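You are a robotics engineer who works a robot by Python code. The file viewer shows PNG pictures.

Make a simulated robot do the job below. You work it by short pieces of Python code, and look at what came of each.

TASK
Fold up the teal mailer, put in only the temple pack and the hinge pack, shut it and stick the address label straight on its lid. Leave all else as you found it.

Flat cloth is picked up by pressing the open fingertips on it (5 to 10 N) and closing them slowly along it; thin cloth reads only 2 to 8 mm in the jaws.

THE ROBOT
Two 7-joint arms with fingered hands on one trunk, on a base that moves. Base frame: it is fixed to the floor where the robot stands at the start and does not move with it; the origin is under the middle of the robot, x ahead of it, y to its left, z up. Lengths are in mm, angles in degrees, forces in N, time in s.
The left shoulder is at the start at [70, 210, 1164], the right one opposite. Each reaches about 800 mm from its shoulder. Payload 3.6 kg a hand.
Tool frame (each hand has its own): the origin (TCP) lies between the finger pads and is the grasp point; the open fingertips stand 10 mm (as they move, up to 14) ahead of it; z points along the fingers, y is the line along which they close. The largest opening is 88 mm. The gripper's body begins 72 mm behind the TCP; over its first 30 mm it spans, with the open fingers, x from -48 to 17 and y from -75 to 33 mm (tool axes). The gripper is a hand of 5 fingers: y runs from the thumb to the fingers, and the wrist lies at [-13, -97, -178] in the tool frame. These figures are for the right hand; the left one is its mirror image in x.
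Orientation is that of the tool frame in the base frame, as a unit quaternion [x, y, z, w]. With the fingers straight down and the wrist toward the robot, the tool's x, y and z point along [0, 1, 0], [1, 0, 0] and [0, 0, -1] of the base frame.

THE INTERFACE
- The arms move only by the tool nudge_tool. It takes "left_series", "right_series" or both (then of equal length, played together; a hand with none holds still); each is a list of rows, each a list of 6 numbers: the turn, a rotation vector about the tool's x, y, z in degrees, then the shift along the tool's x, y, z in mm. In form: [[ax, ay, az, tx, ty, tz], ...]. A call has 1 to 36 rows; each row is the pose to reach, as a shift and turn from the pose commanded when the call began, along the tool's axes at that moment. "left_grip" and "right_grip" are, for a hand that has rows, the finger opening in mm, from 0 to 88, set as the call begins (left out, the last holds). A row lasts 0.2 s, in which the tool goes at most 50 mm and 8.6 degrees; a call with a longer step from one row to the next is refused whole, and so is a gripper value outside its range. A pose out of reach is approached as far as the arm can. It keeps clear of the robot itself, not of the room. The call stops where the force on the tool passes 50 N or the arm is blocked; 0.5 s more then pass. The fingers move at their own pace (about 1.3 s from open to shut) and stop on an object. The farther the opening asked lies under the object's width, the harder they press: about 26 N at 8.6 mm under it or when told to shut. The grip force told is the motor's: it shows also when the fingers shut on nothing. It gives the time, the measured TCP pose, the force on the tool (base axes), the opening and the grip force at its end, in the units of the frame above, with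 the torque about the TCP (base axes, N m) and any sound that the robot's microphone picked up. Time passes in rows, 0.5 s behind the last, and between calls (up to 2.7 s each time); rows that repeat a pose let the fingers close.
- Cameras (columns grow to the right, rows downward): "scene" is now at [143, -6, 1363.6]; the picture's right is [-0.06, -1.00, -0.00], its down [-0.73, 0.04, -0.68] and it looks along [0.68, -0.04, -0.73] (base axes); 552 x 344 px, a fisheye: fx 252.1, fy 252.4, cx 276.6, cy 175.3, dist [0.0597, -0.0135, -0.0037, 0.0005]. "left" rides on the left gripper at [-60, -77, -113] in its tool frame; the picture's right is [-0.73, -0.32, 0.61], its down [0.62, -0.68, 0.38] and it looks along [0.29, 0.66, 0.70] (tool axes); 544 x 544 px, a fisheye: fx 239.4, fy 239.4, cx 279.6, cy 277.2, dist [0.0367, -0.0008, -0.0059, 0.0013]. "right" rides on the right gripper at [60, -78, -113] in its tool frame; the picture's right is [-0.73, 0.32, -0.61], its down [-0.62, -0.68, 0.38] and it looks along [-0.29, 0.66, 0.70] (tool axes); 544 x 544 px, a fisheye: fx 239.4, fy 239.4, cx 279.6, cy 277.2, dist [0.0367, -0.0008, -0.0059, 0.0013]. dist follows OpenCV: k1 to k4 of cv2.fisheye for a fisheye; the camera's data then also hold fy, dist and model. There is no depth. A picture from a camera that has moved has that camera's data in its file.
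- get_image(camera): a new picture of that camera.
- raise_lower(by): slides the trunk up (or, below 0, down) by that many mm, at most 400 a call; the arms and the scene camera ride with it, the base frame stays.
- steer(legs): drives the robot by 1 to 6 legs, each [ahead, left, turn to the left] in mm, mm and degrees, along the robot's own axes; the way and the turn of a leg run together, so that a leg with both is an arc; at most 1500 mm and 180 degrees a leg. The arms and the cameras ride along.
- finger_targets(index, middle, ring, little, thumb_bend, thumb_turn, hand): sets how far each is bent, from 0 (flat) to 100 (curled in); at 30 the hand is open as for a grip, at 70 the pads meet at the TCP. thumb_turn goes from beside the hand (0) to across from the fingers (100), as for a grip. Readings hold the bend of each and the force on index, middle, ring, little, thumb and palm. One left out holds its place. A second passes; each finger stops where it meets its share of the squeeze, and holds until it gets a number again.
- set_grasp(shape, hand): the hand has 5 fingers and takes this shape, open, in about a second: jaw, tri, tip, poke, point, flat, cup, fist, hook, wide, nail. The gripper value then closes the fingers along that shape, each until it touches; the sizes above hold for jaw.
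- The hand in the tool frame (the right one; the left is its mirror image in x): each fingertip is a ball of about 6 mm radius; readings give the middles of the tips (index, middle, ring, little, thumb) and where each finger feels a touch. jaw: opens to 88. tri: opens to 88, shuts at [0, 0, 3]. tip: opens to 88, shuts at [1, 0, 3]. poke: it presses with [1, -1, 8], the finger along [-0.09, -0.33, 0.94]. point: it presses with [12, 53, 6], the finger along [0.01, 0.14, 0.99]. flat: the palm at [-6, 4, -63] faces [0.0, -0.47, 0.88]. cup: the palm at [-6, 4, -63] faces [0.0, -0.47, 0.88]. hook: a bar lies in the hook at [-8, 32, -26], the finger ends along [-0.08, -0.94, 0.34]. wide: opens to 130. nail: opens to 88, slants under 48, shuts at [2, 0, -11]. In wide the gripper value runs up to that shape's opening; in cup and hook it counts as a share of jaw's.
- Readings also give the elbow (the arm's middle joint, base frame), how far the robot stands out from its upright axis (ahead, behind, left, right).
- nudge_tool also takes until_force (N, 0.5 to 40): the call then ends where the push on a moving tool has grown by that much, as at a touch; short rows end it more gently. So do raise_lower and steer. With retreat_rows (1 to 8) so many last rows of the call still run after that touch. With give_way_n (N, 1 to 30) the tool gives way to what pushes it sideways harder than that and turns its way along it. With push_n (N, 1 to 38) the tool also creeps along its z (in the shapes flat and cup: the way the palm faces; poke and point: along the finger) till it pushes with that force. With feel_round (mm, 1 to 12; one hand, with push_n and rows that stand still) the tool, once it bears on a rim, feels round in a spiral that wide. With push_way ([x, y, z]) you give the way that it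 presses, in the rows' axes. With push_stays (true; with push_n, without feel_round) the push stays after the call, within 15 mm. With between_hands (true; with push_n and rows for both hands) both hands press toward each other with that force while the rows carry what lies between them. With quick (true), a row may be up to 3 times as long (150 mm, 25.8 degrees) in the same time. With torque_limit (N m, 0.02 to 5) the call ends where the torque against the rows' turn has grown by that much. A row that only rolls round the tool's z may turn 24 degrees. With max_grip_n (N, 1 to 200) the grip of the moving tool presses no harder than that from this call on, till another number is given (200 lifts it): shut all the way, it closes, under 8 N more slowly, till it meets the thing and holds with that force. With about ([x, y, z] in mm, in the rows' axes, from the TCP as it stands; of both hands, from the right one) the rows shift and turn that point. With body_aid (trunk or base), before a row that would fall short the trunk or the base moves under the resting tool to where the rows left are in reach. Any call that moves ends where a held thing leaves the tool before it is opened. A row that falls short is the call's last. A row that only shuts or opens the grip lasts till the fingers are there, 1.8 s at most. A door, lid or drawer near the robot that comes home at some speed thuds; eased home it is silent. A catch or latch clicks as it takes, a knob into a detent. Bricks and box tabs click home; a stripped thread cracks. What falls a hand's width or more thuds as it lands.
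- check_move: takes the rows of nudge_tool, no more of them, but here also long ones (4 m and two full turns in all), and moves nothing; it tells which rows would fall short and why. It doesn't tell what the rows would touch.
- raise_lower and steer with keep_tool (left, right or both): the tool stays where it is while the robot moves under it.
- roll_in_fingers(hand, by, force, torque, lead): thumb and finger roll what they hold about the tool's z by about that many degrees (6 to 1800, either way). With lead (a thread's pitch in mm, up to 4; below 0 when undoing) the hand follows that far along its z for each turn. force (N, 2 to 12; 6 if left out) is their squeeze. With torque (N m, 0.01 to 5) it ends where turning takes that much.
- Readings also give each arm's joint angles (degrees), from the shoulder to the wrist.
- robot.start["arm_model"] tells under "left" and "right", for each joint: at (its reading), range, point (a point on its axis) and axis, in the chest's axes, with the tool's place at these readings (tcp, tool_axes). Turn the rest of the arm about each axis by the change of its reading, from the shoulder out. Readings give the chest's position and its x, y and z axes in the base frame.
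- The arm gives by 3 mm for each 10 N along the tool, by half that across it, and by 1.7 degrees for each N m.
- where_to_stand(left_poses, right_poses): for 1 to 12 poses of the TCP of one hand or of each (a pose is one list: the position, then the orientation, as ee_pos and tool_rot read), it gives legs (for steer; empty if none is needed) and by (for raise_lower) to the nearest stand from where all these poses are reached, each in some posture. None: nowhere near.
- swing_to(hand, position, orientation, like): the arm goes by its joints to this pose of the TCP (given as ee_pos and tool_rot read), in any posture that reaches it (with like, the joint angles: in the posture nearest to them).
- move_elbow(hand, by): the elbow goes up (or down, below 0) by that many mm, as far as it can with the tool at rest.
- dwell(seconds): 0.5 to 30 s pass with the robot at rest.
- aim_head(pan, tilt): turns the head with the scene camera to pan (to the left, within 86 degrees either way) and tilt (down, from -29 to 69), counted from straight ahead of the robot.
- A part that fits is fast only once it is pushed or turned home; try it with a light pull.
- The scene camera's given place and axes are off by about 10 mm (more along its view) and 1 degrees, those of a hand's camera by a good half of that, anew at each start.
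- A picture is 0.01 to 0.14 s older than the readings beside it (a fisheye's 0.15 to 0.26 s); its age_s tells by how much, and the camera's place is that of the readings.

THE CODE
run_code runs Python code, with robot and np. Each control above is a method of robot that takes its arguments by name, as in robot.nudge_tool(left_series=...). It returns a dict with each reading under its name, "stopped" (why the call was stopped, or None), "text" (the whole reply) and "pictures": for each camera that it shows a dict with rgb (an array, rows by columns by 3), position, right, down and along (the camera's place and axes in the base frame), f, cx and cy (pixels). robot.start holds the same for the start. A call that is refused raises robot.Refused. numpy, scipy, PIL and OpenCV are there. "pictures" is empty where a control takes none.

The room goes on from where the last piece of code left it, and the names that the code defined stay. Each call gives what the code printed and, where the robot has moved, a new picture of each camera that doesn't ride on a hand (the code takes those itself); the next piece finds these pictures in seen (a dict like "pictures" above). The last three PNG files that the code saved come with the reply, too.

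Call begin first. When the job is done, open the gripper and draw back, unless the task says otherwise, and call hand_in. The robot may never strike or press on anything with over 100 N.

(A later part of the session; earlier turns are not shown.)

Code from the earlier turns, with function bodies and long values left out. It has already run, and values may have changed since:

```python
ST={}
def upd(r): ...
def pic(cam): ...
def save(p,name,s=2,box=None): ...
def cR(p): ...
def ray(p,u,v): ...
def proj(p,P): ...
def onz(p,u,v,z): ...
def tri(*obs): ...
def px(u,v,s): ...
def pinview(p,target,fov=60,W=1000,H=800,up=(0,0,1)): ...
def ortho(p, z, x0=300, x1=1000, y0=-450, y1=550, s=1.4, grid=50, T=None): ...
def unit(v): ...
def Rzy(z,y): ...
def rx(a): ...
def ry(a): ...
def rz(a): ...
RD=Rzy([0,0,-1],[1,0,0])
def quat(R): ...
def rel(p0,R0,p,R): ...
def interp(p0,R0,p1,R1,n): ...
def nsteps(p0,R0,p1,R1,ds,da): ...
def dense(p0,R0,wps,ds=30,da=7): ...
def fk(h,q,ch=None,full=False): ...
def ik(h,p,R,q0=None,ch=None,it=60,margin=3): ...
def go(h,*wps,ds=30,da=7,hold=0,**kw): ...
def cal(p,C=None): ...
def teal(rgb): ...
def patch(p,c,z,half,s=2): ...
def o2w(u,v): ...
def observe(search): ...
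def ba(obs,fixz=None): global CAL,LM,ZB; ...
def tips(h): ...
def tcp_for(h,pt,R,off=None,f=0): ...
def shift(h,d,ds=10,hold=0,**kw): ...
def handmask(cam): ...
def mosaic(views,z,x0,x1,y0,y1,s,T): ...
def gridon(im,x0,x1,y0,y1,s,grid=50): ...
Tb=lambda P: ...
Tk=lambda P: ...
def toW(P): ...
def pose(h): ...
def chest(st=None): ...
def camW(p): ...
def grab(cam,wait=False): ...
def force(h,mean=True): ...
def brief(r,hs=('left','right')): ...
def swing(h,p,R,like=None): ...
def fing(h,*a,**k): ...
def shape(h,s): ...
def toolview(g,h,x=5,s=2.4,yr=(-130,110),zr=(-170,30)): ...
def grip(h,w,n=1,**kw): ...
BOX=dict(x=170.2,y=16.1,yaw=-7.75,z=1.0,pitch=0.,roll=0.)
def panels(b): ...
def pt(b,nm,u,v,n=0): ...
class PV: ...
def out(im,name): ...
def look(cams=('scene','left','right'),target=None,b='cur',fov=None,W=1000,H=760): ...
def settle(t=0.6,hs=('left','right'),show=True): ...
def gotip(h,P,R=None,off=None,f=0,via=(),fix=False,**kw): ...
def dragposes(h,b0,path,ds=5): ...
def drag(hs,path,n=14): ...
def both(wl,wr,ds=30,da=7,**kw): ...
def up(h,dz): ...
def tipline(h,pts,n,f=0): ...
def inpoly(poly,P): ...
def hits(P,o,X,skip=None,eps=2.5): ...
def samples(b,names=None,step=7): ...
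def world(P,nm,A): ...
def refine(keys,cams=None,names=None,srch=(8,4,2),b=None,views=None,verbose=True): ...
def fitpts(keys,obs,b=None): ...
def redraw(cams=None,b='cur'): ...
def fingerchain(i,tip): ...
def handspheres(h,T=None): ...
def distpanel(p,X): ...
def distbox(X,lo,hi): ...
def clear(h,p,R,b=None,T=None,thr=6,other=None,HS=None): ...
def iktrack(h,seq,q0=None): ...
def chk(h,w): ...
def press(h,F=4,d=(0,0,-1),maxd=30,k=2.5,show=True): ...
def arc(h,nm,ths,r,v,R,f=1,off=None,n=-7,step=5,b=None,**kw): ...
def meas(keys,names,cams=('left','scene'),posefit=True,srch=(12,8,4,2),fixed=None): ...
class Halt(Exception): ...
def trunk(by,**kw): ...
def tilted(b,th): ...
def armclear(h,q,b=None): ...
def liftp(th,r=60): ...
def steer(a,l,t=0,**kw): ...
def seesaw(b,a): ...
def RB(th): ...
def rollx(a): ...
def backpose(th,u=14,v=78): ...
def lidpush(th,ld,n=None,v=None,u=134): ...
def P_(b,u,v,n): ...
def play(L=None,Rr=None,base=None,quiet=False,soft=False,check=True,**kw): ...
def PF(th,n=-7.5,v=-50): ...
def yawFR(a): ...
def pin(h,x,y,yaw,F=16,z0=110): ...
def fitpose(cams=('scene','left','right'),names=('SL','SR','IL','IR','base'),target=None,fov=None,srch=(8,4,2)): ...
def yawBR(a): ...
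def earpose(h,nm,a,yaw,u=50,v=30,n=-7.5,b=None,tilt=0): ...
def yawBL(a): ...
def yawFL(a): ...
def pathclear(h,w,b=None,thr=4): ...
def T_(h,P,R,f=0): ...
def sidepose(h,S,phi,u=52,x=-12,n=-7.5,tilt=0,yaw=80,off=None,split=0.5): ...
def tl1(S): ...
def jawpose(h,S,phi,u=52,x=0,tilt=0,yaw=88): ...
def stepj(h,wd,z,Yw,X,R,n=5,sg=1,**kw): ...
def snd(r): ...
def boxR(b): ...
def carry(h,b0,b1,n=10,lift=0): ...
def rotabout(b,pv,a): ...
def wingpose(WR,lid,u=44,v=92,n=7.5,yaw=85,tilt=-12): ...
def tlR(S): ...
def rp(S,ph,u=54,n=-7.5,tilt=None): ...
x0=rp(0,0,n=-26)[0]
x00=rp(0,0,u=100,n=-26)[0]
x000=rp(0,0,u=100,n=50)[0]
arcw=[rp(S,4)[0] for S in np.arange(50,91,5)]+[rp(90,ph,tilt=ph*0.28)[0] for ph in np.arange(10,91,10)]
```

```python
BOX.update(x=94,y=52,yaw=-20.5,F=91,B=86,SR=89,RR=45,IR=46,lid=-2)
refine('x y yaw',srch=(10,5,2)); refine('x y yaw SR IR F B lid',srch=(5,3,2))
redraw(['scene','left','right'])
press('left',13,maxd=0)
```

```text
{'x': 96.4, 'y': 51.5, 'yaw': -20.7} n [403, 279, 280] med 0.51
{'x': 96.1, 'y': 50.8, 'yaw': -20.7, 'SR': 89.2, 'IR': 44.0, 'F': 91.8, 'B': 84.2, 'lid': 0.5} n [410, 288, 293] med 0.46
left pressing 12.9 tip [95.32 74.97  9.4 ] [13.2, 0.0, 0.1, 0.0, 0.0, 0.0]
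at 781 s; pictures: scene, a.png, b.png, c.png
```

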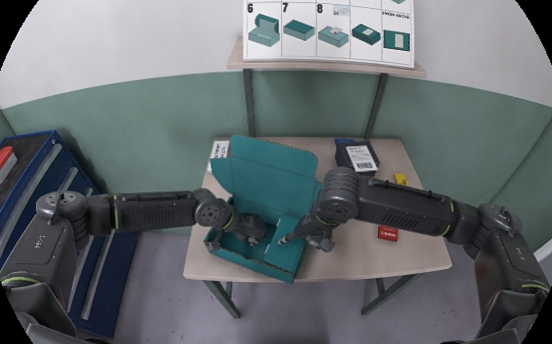

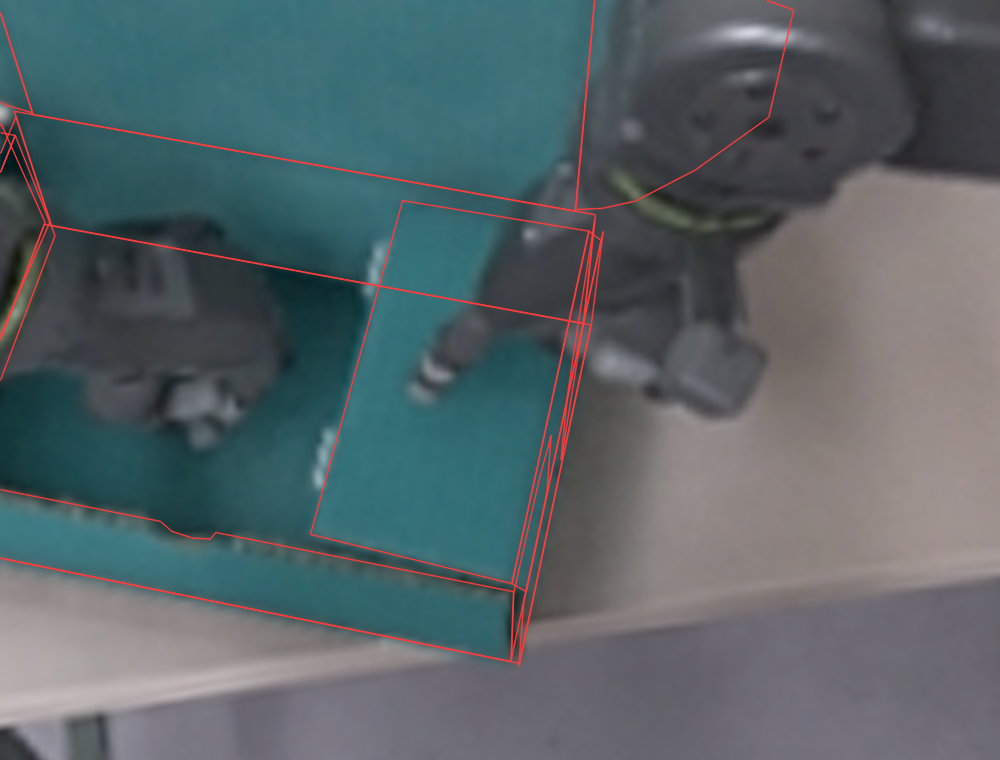

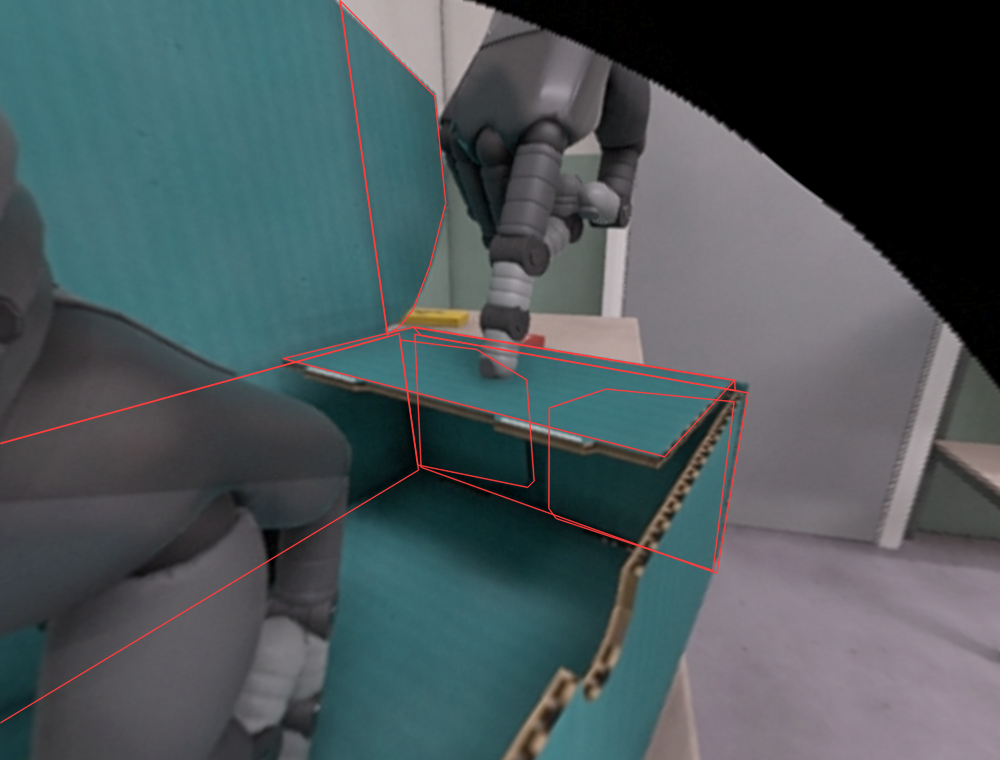

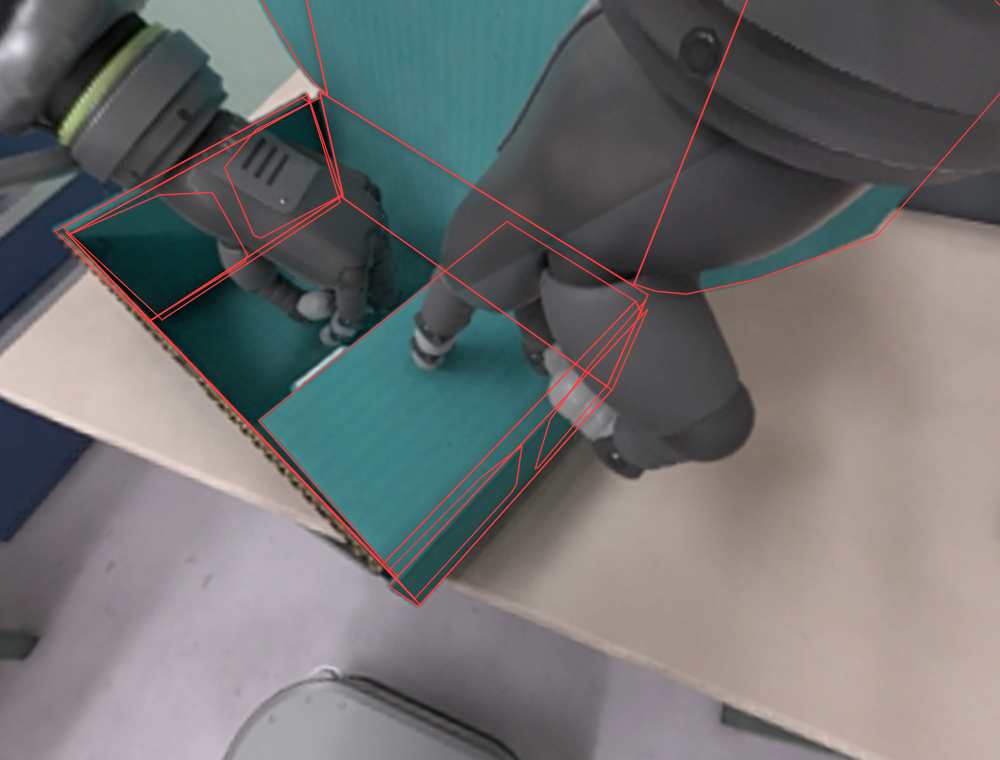

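```python
w=[rp(90,ph,tilt=25+(ph-90)*0.35)[0] for ph in np.arange(95,117,5.4)]
x,b=rp(90,116.6,tilt=25+26.6*0.35); print(clear('right',*x,b,other=pose('left')))
r=go('right',*w,until_force=5)
w=[rp(88,ph,tilt=25+(ph-90)*0.35)[0] for ph in (105,92,78)]
p,R=w[-1]; eY=rz(BOX['yaw'])@np.array([0,1,0.])
w+=[(p-15*eY+[0,0,25],R),(pt(BOX,'base',-12,-165,160),rz(BOX['yaw']+84)@RD)]
go('right',*w,quiet=True)
shape('right','jaw'); grip('right',62,6)
settle()
BOX.update(RR=40,IR=40,SR=67)
look(target=[60,-60,70],fov={'right':90,'left':90,'scene':36})
refine('x y yaw SR IR',srch=(10,5,2))
redraw(['scene','left','right'])
```

```text
['IR/idx3:3']
t=783.2
 right p=[ 31.4 -72.7  89. ] F=[1.3 0.3 0.4] w=74.7 ff=[1.5, 0.0, 0.0, 0.1, 0.0, 0.0] q=[66, 33, -92, 112, 65, -81, 22]
  * left_touch: [[-6.0, -9.4, 5.3], None, None, None, None]
  * right_touch: [[14.7, 88.2, -24.2], None, None, None, None]
t=789.5
 left p=[99.6 68.4  7.9] Fm=[-1.1  1.  13.7] w=0.0 ff=[13.7, 0.0, 0.0, 0.1, 0.0, 0.1] q=[63, 37, -102, 92, 86, -30, -32]
 right p=[  24.1 -100.6  160.8] Fm=[ 0.3 -0.2 -0. ] w=60.8 ff=[0.0, 0.1, 0.0, 0.1, 0.0, 0.0] q=[69, 62, -92, 134, 60, -46, 14]
  * left_touch: [[-6.1, -8.5, 4.5], None, None, None, None]
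{'x': 96.6, 'y': 51.9, 'yaw': -20.6, 'SR': 65.3, 'IR': 40.0} n [451, 330, 273] med 0.56
at 790 s; pictures: scene, a.png, b.png, c.png
```

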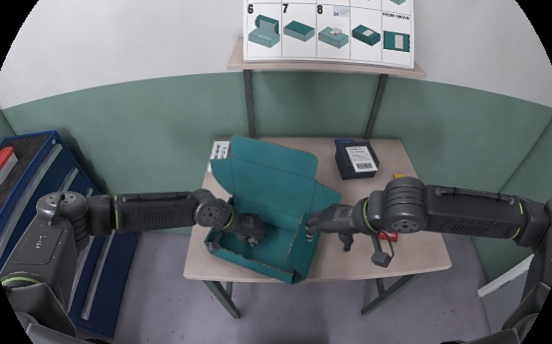

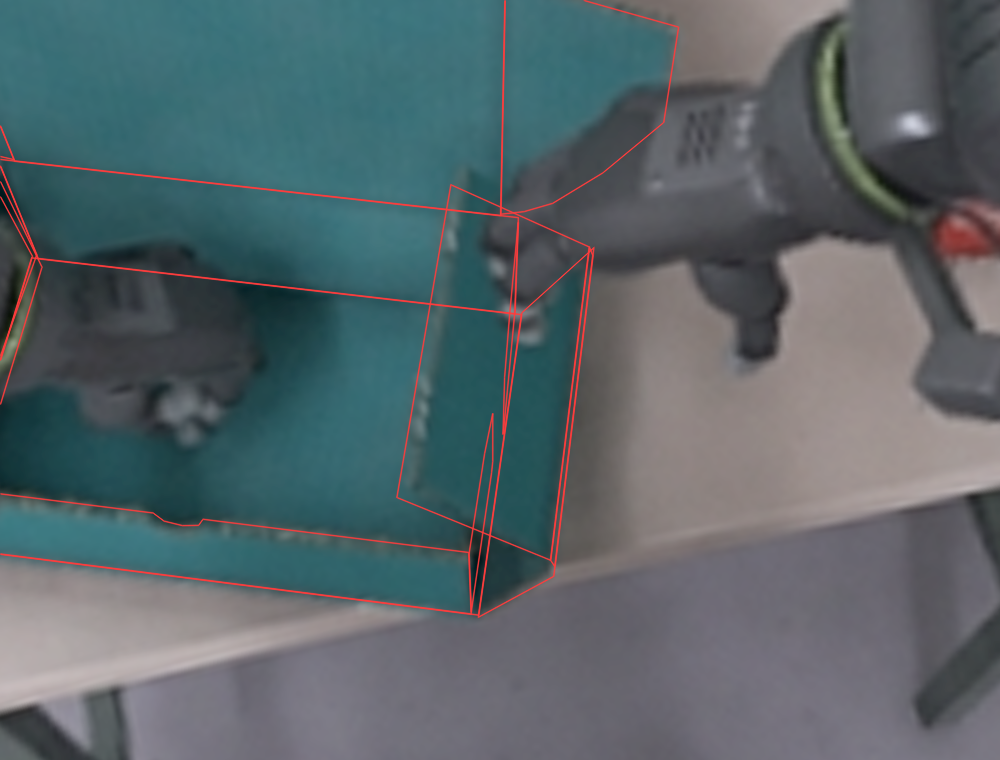

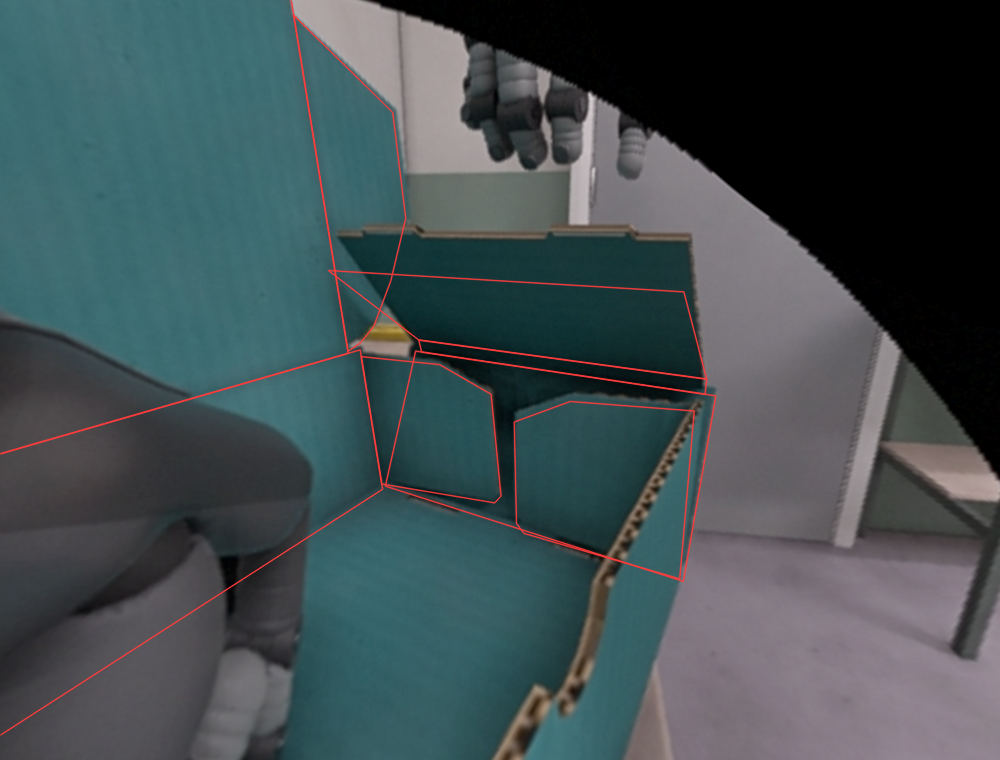

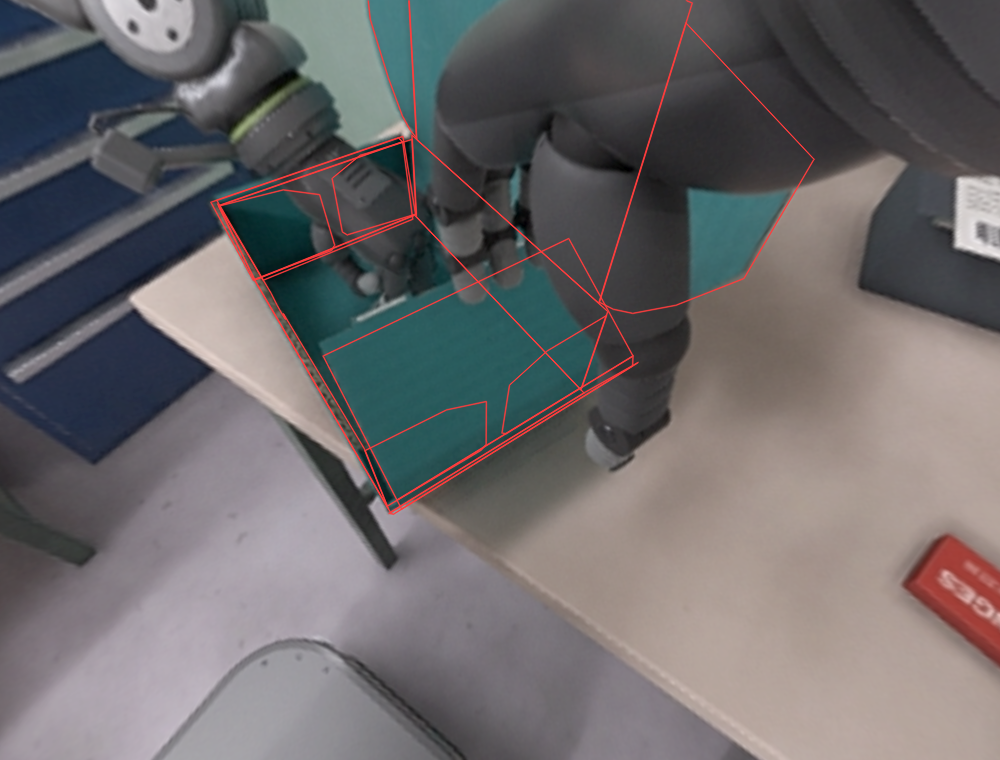

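```python
BOX.update(RR=35,IR=33)
w=[]
for S,ph,u in((56,48,54),(65,68,54),(77,78,54),(88,87,54),(90,98,54),(90,110,54),(90,120,56)):
    (p,R),b=jawpose('right',S,ph,u=u); w.append((p,R)); print(S,ph,np.round(p),clear('right',p,R,b,other=pose('left')))
w0=(w[0][0]+[0,0,18],w[0][1])
pathclear('right',[w0]); chk('right',[w0]+w)
go('right',w0,quiet=True)
r=go('right',*w[1:],until_force=6)
settle()
BOX.update(RR=60,IR=60,SR=87)
look(target=[60,-50,60],fov={'right':100,'left':80,'scene':32})
refine('x y yaw SR IR',srch=(8,4,2))
redraw(['scene','left','right'])
```

```text
56 48 [  19. -123.  126.] ['IR/mid2:-5', 'IR/ring2:-2', 'IR/idx3:-1', 'IR/lit3:4']
65 68 [ 33. -88. 122.] ['IR/idx3:-1', 'IR/mid3:1', 'IR/ring3:2']
77 78 [ 44. -59. 111.] ['IR/idx3:-0', 'IR/mid3:1', 'IR/ring3:4']
88 87 [ 52. -38.  94.] ['IR/idx3:-0', 'IR/mid3:0', 'IR/ring3:4']
90 98 [ 53. -33.  82.] ['IR/idx3:0', 'IR/mid3:0', 'IR/ring3:4']
90 110 [ 53. -34.  70.] ['IR/idx3:0', 'IR/mid3:1', 'IR/ring3:4']
90 120 [ 53. -35.  59.] ['IR/mid3:1', 'IR/idx3:1', 'IR/ring3:4']
right path: []  []
every row is in reach
t=796.6
 right p=[ 49.2 -32.5  60.4] F=[-0.6  0.3  1.5] w=61.4 ff=[0.0, 1.7, 0.0, 0.1, 0.1, 0.0] q=[58, 44, -94, 115, 50, -40, 12]
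  * left_touch: [[-6.3, -8.4, 5.1], None, None, None, None]
  * right_touch: [None, [-10.8, 37.9, 9.2], None, None, None]
t=797.2
 left p=[99.7 68.4  7.9] Fm=[-1.1  0.2 13.6] w=0.0 ff=[13.8, 0.0, 0.0, 0.1, 0.1, 0.1] q=[63, 37, -102, 92, 86, -30, -32]
 right p=[ 49.1 -32.3  60.3] Fm=[-0.3  0.4  1.8] w=61.1 ff=[0.6, 0.9, 0.0, 0.0, 0.1, 0.0] q=[58, 44, -94, 115, 50, -40, 12]
  * left_touch: [[-5.6, -8.1, 4.5], None, None, None, None]
  * right_touch: [[5.0, 35.1, 7.9], [-12.3, 38.1, 9.3], None, None, None]
{'x': 97.3, 'y': 53.8, 'yaw': -20.6, 'SR': 83.7, 'IR': 62.5} n [409, 233, 240] med 0.55
at 797 s; pictures: scene, a.png, b.png, c.png
```

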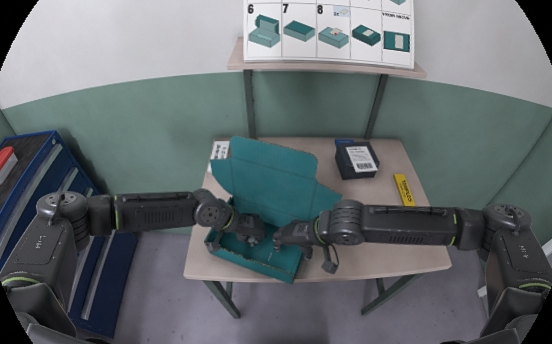

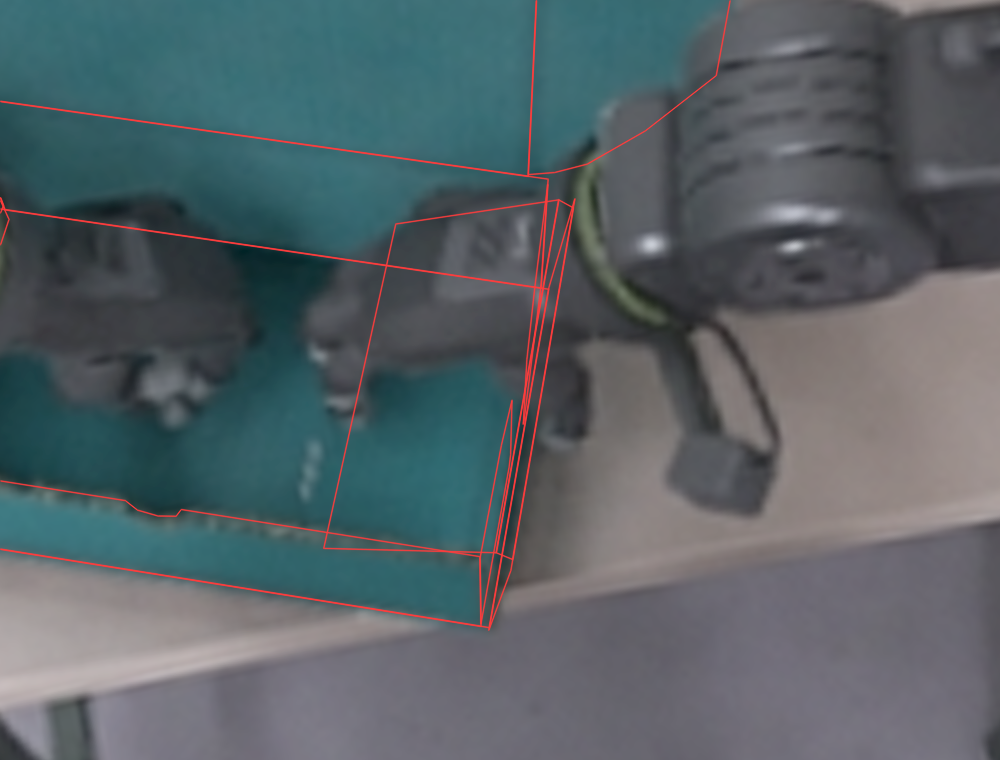

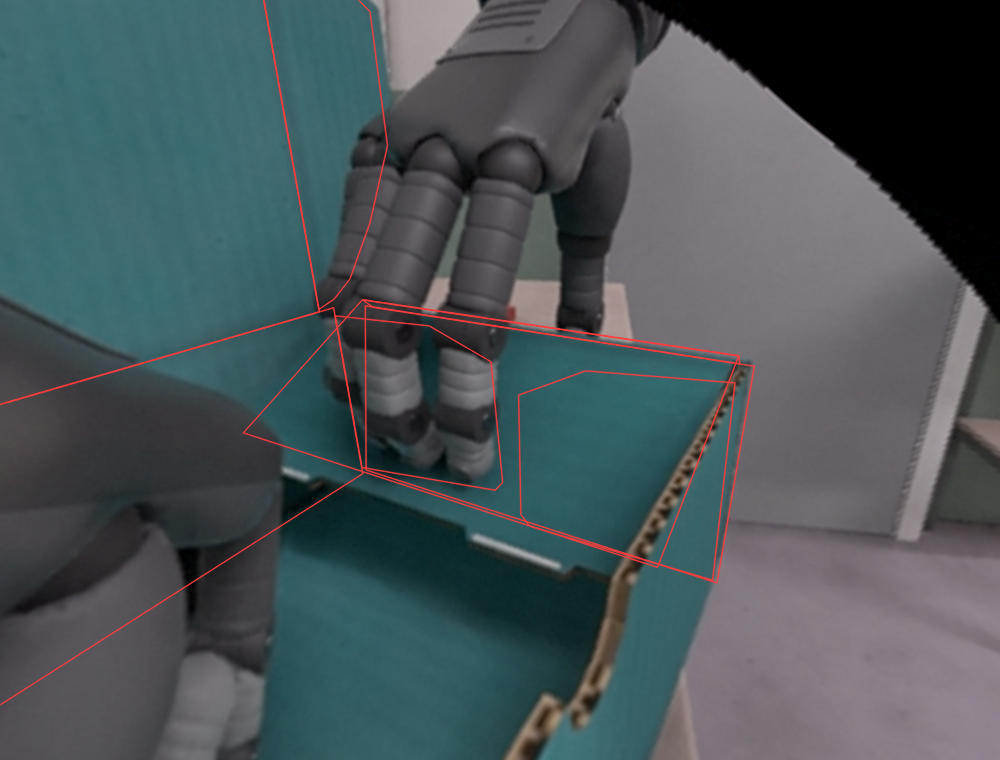

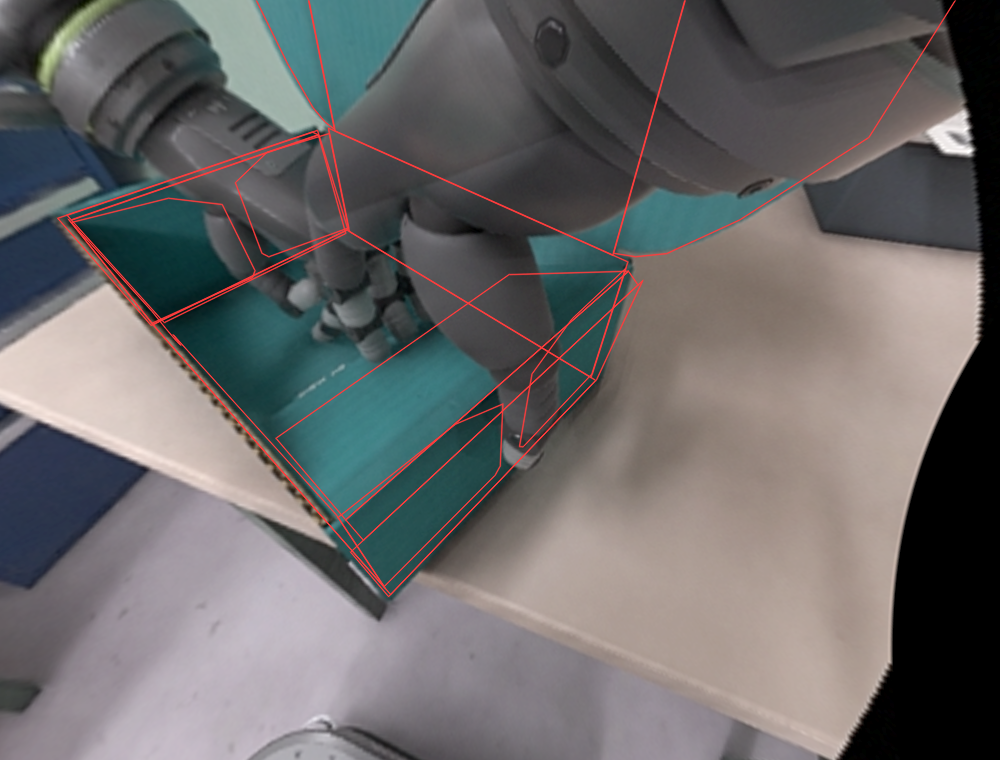

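```python
Rj=rz(BOX['yaw']+88)@RD
def stepb(h,wd,z,n=3,x=-9,dy=0,hold=2,**kw):
    sg=1 if h=='left' else -1
    P=pt(BOX,'base',x,sg*(118.6+8-(max(wd,10)+13)/2+dy),z-1)
    p0,R0=pose(h); s=[(p0+(P-p0)*k/n,Rj) for k in range(1,n+1)]
    return play(**{('L' if h=='left' else 'Rr'):s+[s[-1]]*hold},**{h+'_grip':wd},**kw)
stepb('right',47,47,max_grip_n=8,until_force=8)
stepb('right',33,35,max_grip_n=6,until_force=8)
stepb('right',29,22,n=6,max_grip_n=5,until_force=8)
settle(); print(tips('right'))
BOX.update(RR=80,IR=80,SR=90)
look(cams=('left',),target=[60,-50,30],fov=70)
```

```text
t=798.9
 right p=[ 56.8 -36.1  46.2] Fm=[-1.1  0.6  2.8] w=44.7 ff=[1.6, 0.5, 0.1, 0.0, 1.5, 0.0] q=[57, 43, -94, 112, 50, -39, 11]
  * left_touch: [[-6.1, -8.4, 4.5], None, None, None, None]
  * right_touch: [[6.3, 25.1, 6.6], [-10.9, 28.0, 9.1], None, None, [0.6, -23.0, 3.0]]
t=800.6
 right p=[ 52.8 -41.   36.6] Fm=[ 1.1 -2.3  3.6] w=34.5 ff=[2.2, 0.2, 0.0, 0.1, 4.9, 0.1] q=[56, 44, -95, 112, 49, -38, 10]
  * left_touch: [[-5.3, -8.8, 5.0], None, None, None, None]
  * right_touch: [[3.9, 18.4, 5.4], None, None, None, [-0.7, -17.0, 2.2]]
t=802.5
 right p=[ 50.2 -40.6  19.4] Fm=[-0.8 -2.9  4.9] w=32.6 ff=[1.3, 0.0, 0.4, 0.0, 4.2, 0.0] q=[54, 43, -95, 109, 48, -36, 10]
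  * left_touch: [[-5.6, -7.7, 5.0], None, None, None, None]
  * right_touch: [[4.3, 15.7, 3.6], None, [-23.1, 14.8, 2.6], None, [0.6, -16.1, 2.2]]
t=803.1
 left p=[100.3  67.1   7.1] Fm=[-0.3  0.1 13.7] w=0.0 ff=[13.8, 0.0, 0.0, 0.0, 0.0, 0.1] q=[63, 37, -102, 92, 86, -30, -32]
 right p=[ 50.3 -40.7  19.3] Fm=[-0.5 -2.4  4.3] w=32.6 ff=[1.3, 0.0, 0.4, 0.1, 4.0, 0.0] q=[54, 43, -95, 109, 48, -36, 10]
  * left_touch: [[-5.3, -7.9, 5.1], None, None, None, None]
  * right_touch: [[4.7, 14.6, 4.3], None, [-23.2, 15.2, 2.0], None, [0.5, -16.2, 2.7]]
[[ 51.91 -21.22  17.32]
 [ 67.32 -22.93  16.32]
 [ 79.06 -31.44  19.36]
 [ 91.05 -36.45  29.27]
 [ 42.24 -58.56  17.87]]
at 803 s; pictures: scene, a.png
```

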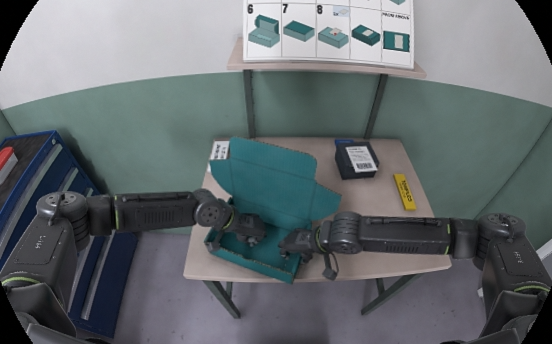

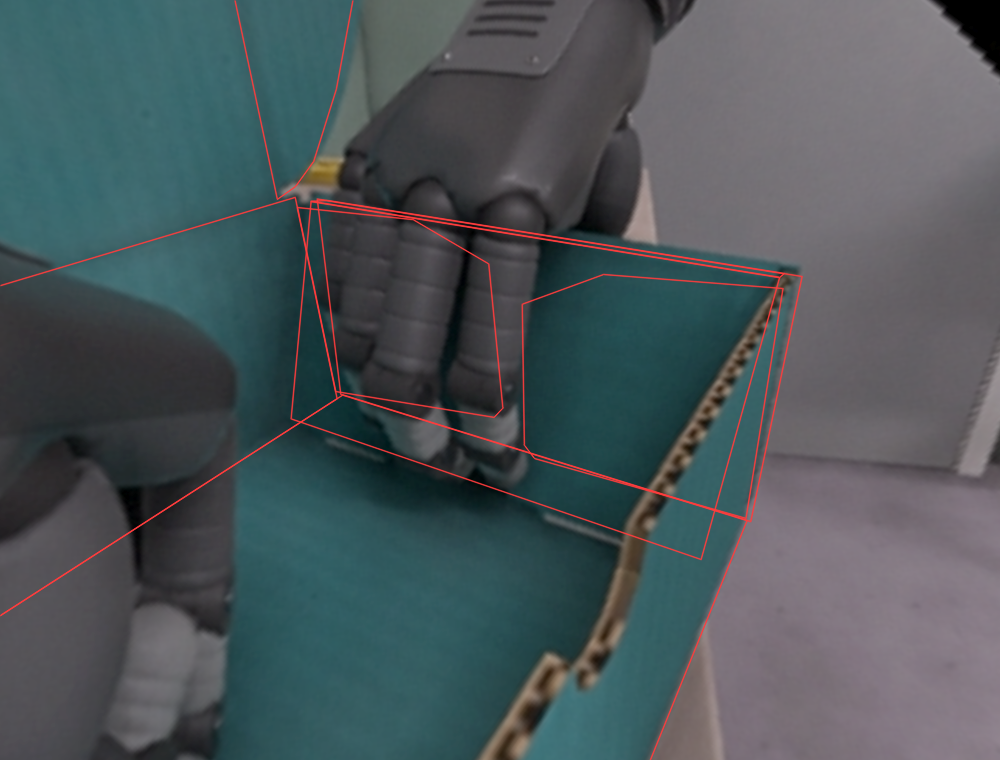

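```python
up('left',14)
r=stepb('right',7,22.5,n=3,hold=5,dy=-1.5,max_grip_n=200,until_force=18); snd(r)
settle(hs=('right',))
p=pose('right')[0]; eY=rz(BOX['yaw'])@np.array([0,1,0.])
r2=play(Rr=[(p+2*eY,Rj)]*6,right_grip=36); snd(r2)
settle(hs=('right',))
BOX.update(RR=90,IR=90,SR=90)
look(cams=('left','scene'),target=[60,-50,30],fov={'left':70,'scene':32})
```

```text
t=805.4
 right p=[ 48.3 -50.4  22.3] Fm=[-1.8 -2.7 -0.1] w=10.4 ff=[4.8, 0.7, 0.5, 0.3, 8.8, 0.0] q=[54, 45, -95, 110, 48, -35, 9]
  * left_touch: [[-5.6, -7.3, 5.4], None, None, None, None]
  * right_touch: [[5.0, 4.1, 3.3], [-9.0, 5.6, 2.4], [-22.8, 5.8, -1.0], [-35.2, 7.6, -9.8], [0.6, -4.0, 1.4]]
  * heard: click, click
SOUND ['heard: click, click']
t=806.0
 right p=[ 48.2 -50.3  22.2] Fm=[-2.8 -1.7 -0. ] w=11.7 ff=[5.4, 1.3, 0.9, 0.4, 11.0, 0.1] q=[54, 45, -95, 110, 48, -35, 9]
  * left_touch: [[-6.4, -8.5, 4.8], None, None, None, None]
  * right_touch: [[4.0, 4.7, 2.7], [-9.6, 6.5, 0.8], [-23.2, 6.1, -1.5], [-35.6, 6.7, -9.9], [-0.3, -4.2, 1.0]]
  * heard: click, click
t=807.8
 right p=[ 51.6 -46.6  23.6] Fm=[-0.4 -0.1  0.1] w=35.4 ff=[0.0, 0.0, 0.1, 0.0, 0.0, 0.0] q=[55, 44, -96, 110, 49, -35, 8]
  * left_touch: [[-6.7, -8.8, 4.9], None, None, None, None]
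  * heard: click, click
SOUND ['heard: click, click']
t=808.4
 right p=[ 51.6 -46.7  23.6] Fm=[-0.2  0.2  0.1] w=35.4 ff=[0.1, 0.1, 0.0, 0.1, 0.0, 0.0] q=[55, 44, -96, 110, 49, -35, 8]
  * left_touch: [[-5.3, -7.9, 4.9], None, None, None, None]
at 808 s; pictures: scene, a.png, b.png
```

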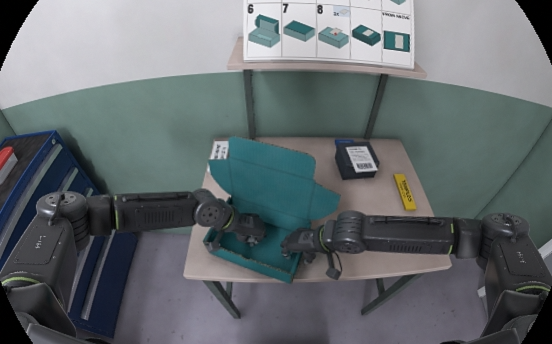

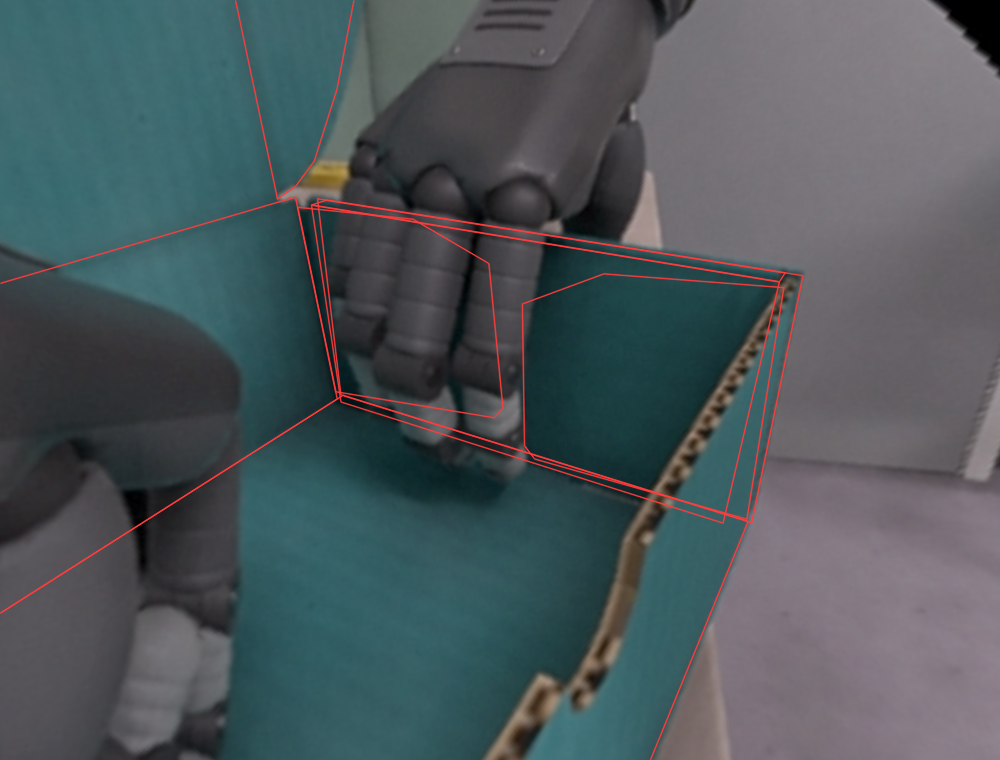

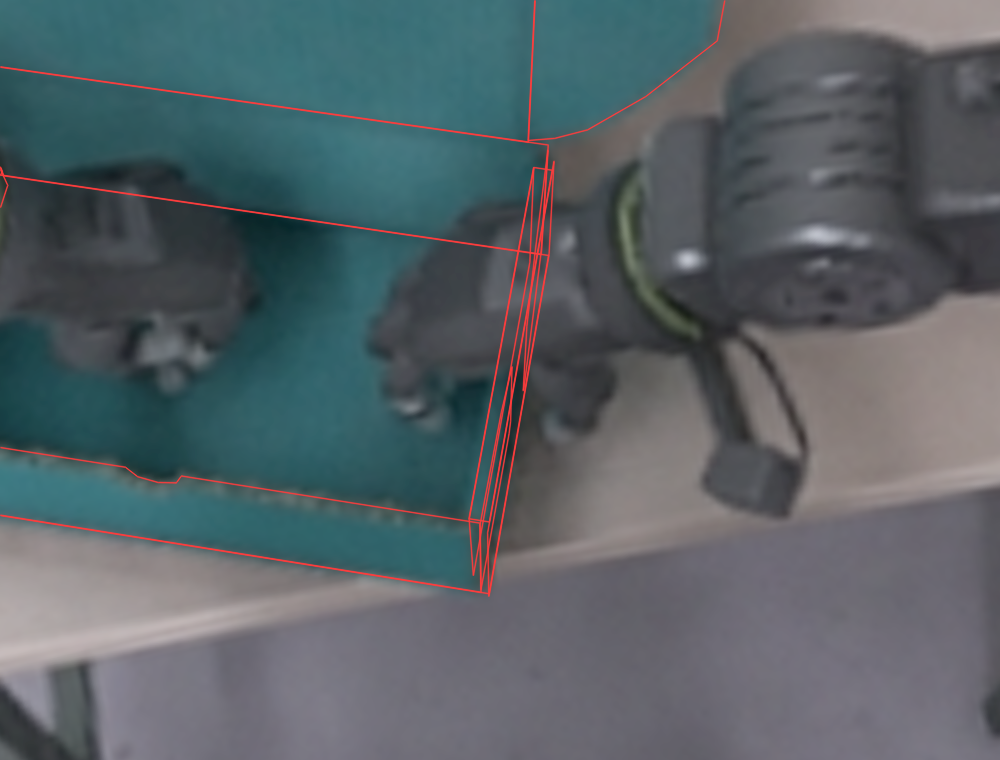

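```python
refine('x y yaw',srch=(4,2),cams=['left','scene'])
go('right',(pt(BOX,'base',-9,-115,54),Rj),quiet=True,until_force=6)
grip('right',0,8,max_grip_n=7)
press('left',3,maxd=0)
settle()
pv=tips('left')[0].copy(); pv[2]=0
p,R=pose('right'); A=-BOX['yaw']
w=[(pv+rz(a)@(p-pv),rz(a)@R) for a in np.linspace(0,A,8)[1:]]
r=go('right',*w,until_force=8)
BOX.update(rotabout(BOX,pv,A))
grip('right',36,6)
look(target=[110,30,50],fov={'left':90,'right':90,'scene':45})
refine('x y yaw',srch=(10,5,2))
redraw(['scene','left','right'])
```

```text
{'x': 97.4, 'y': 55.6, 'yaw': -20.7} n [266, 459] med 0.52
left pressing 1.9 tip [98.76 68.98  7.21] [2.5, 0.0, 0.0, 0.0, 0.0, 0.1]
t=822.4
 left p=[100.2  70.   10.2] Fm=[0.1 0.3 2.2] w=0.0 ff=[1.4, 0.0, 0.0, 0.0, 0.1, 0.1] q=[63, 38, -102, 93, 86, -30, -31]
 right p=[ 48.9 -49.4  53.5] Fm=[ 0.7 -0.2  1.2] w=1.3 ff=[2.1, 3.3, 2.6, 0.8, 8.9, 0.0] q=[58, 47, -95, 115, 50, -38, 11]
  * left_touch: [[-4.1, 3.1, 8.5], None, None, None, None]
  * right_touch: [[4.9, -3.5, 2.9], [-8.5, -3.0, 3.9], [-23.7, -3.5, -0.2], [-37.4, -4.0, -10.0], [-0.7, -13.5, 2.6]]
t=825.8
 right p=[ 91.4 -59.8  55.3] F=[-1.1 -1.1  0.2] w=2.1 ff=[4.1, 2.9, 0.1, 0.0, 8.2, 0.0] q=[68, 42, -100, 100, 91, -37, -39]
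  * left_touch: [[-4.3, 3.3, 8.9], None, None, None, None]
  * right_touch: [[6.7, -1.2, 3.5], [-6.7, -3.4, 3.7], None, None, [-0.7, -11.7, 3.0]]
{'x': 104.1, 'y': 55.3, 'yaw': 1.5} n [100, 116, 97] med 0.82
at 829 s; pictures: scene, a.png, b.png, c.png
```

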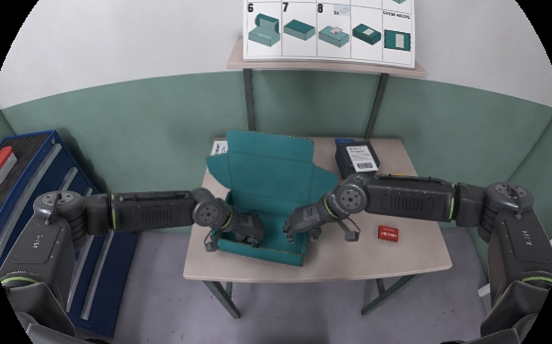

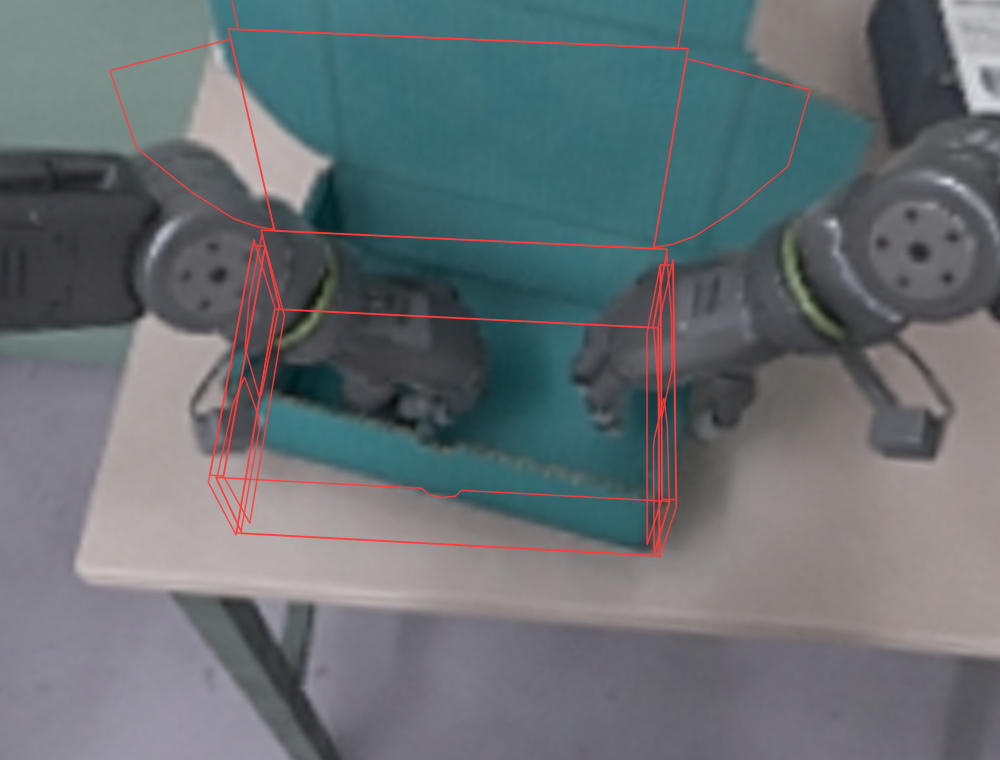

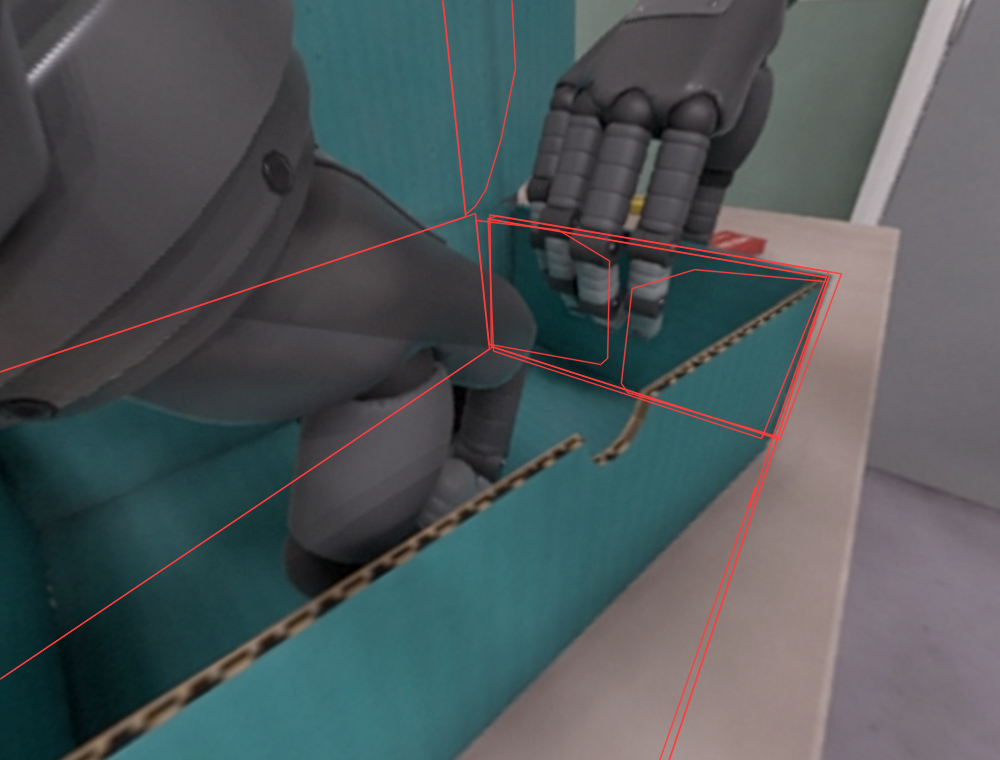

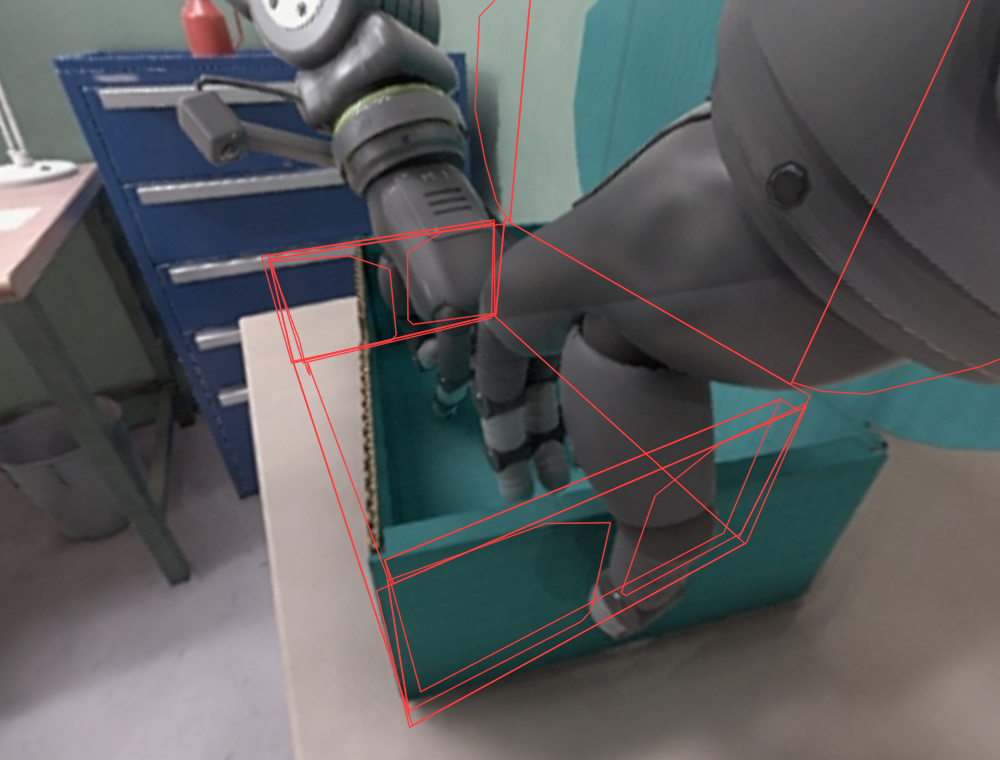

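```python
BOX.update(x=128,y=44,yaw=-12)
refine('x y yaw',srch=(14,8,4,2)); refine('x y yaw F B lid WR',srch=(3,2))
redraw(['scene'])
def loc(P,b=None):
    b=b or BOX; return rz(-b['yaw'])@(np.array(P)-[b['x'],b['y'],0])
print(loc(tips('left')[0]),loc(pose('right')[0]))
print(clear('left',*pose('left')),clear('right',*pose('right')))
```

```text
{'x': 131.6, 'y': 44.2, 'yaw': -11.8} n [456, 249, 188] med 0.64
{'x': 131.8, 'y': 44.3, 'yaw': -11.5, 'F': 90.5, 'B': 85.0, 'lid': 0.6, 'WR': -3.4} n [460, 265, 201] med 0.66
[-38.03  18.88   8.3 ] [ -19.63 -109.17   55.1 ]
['base/idx3:0', 'F/th1:-1', 'table/idx3:2'] []
at 829 s; pictures: a.png
```

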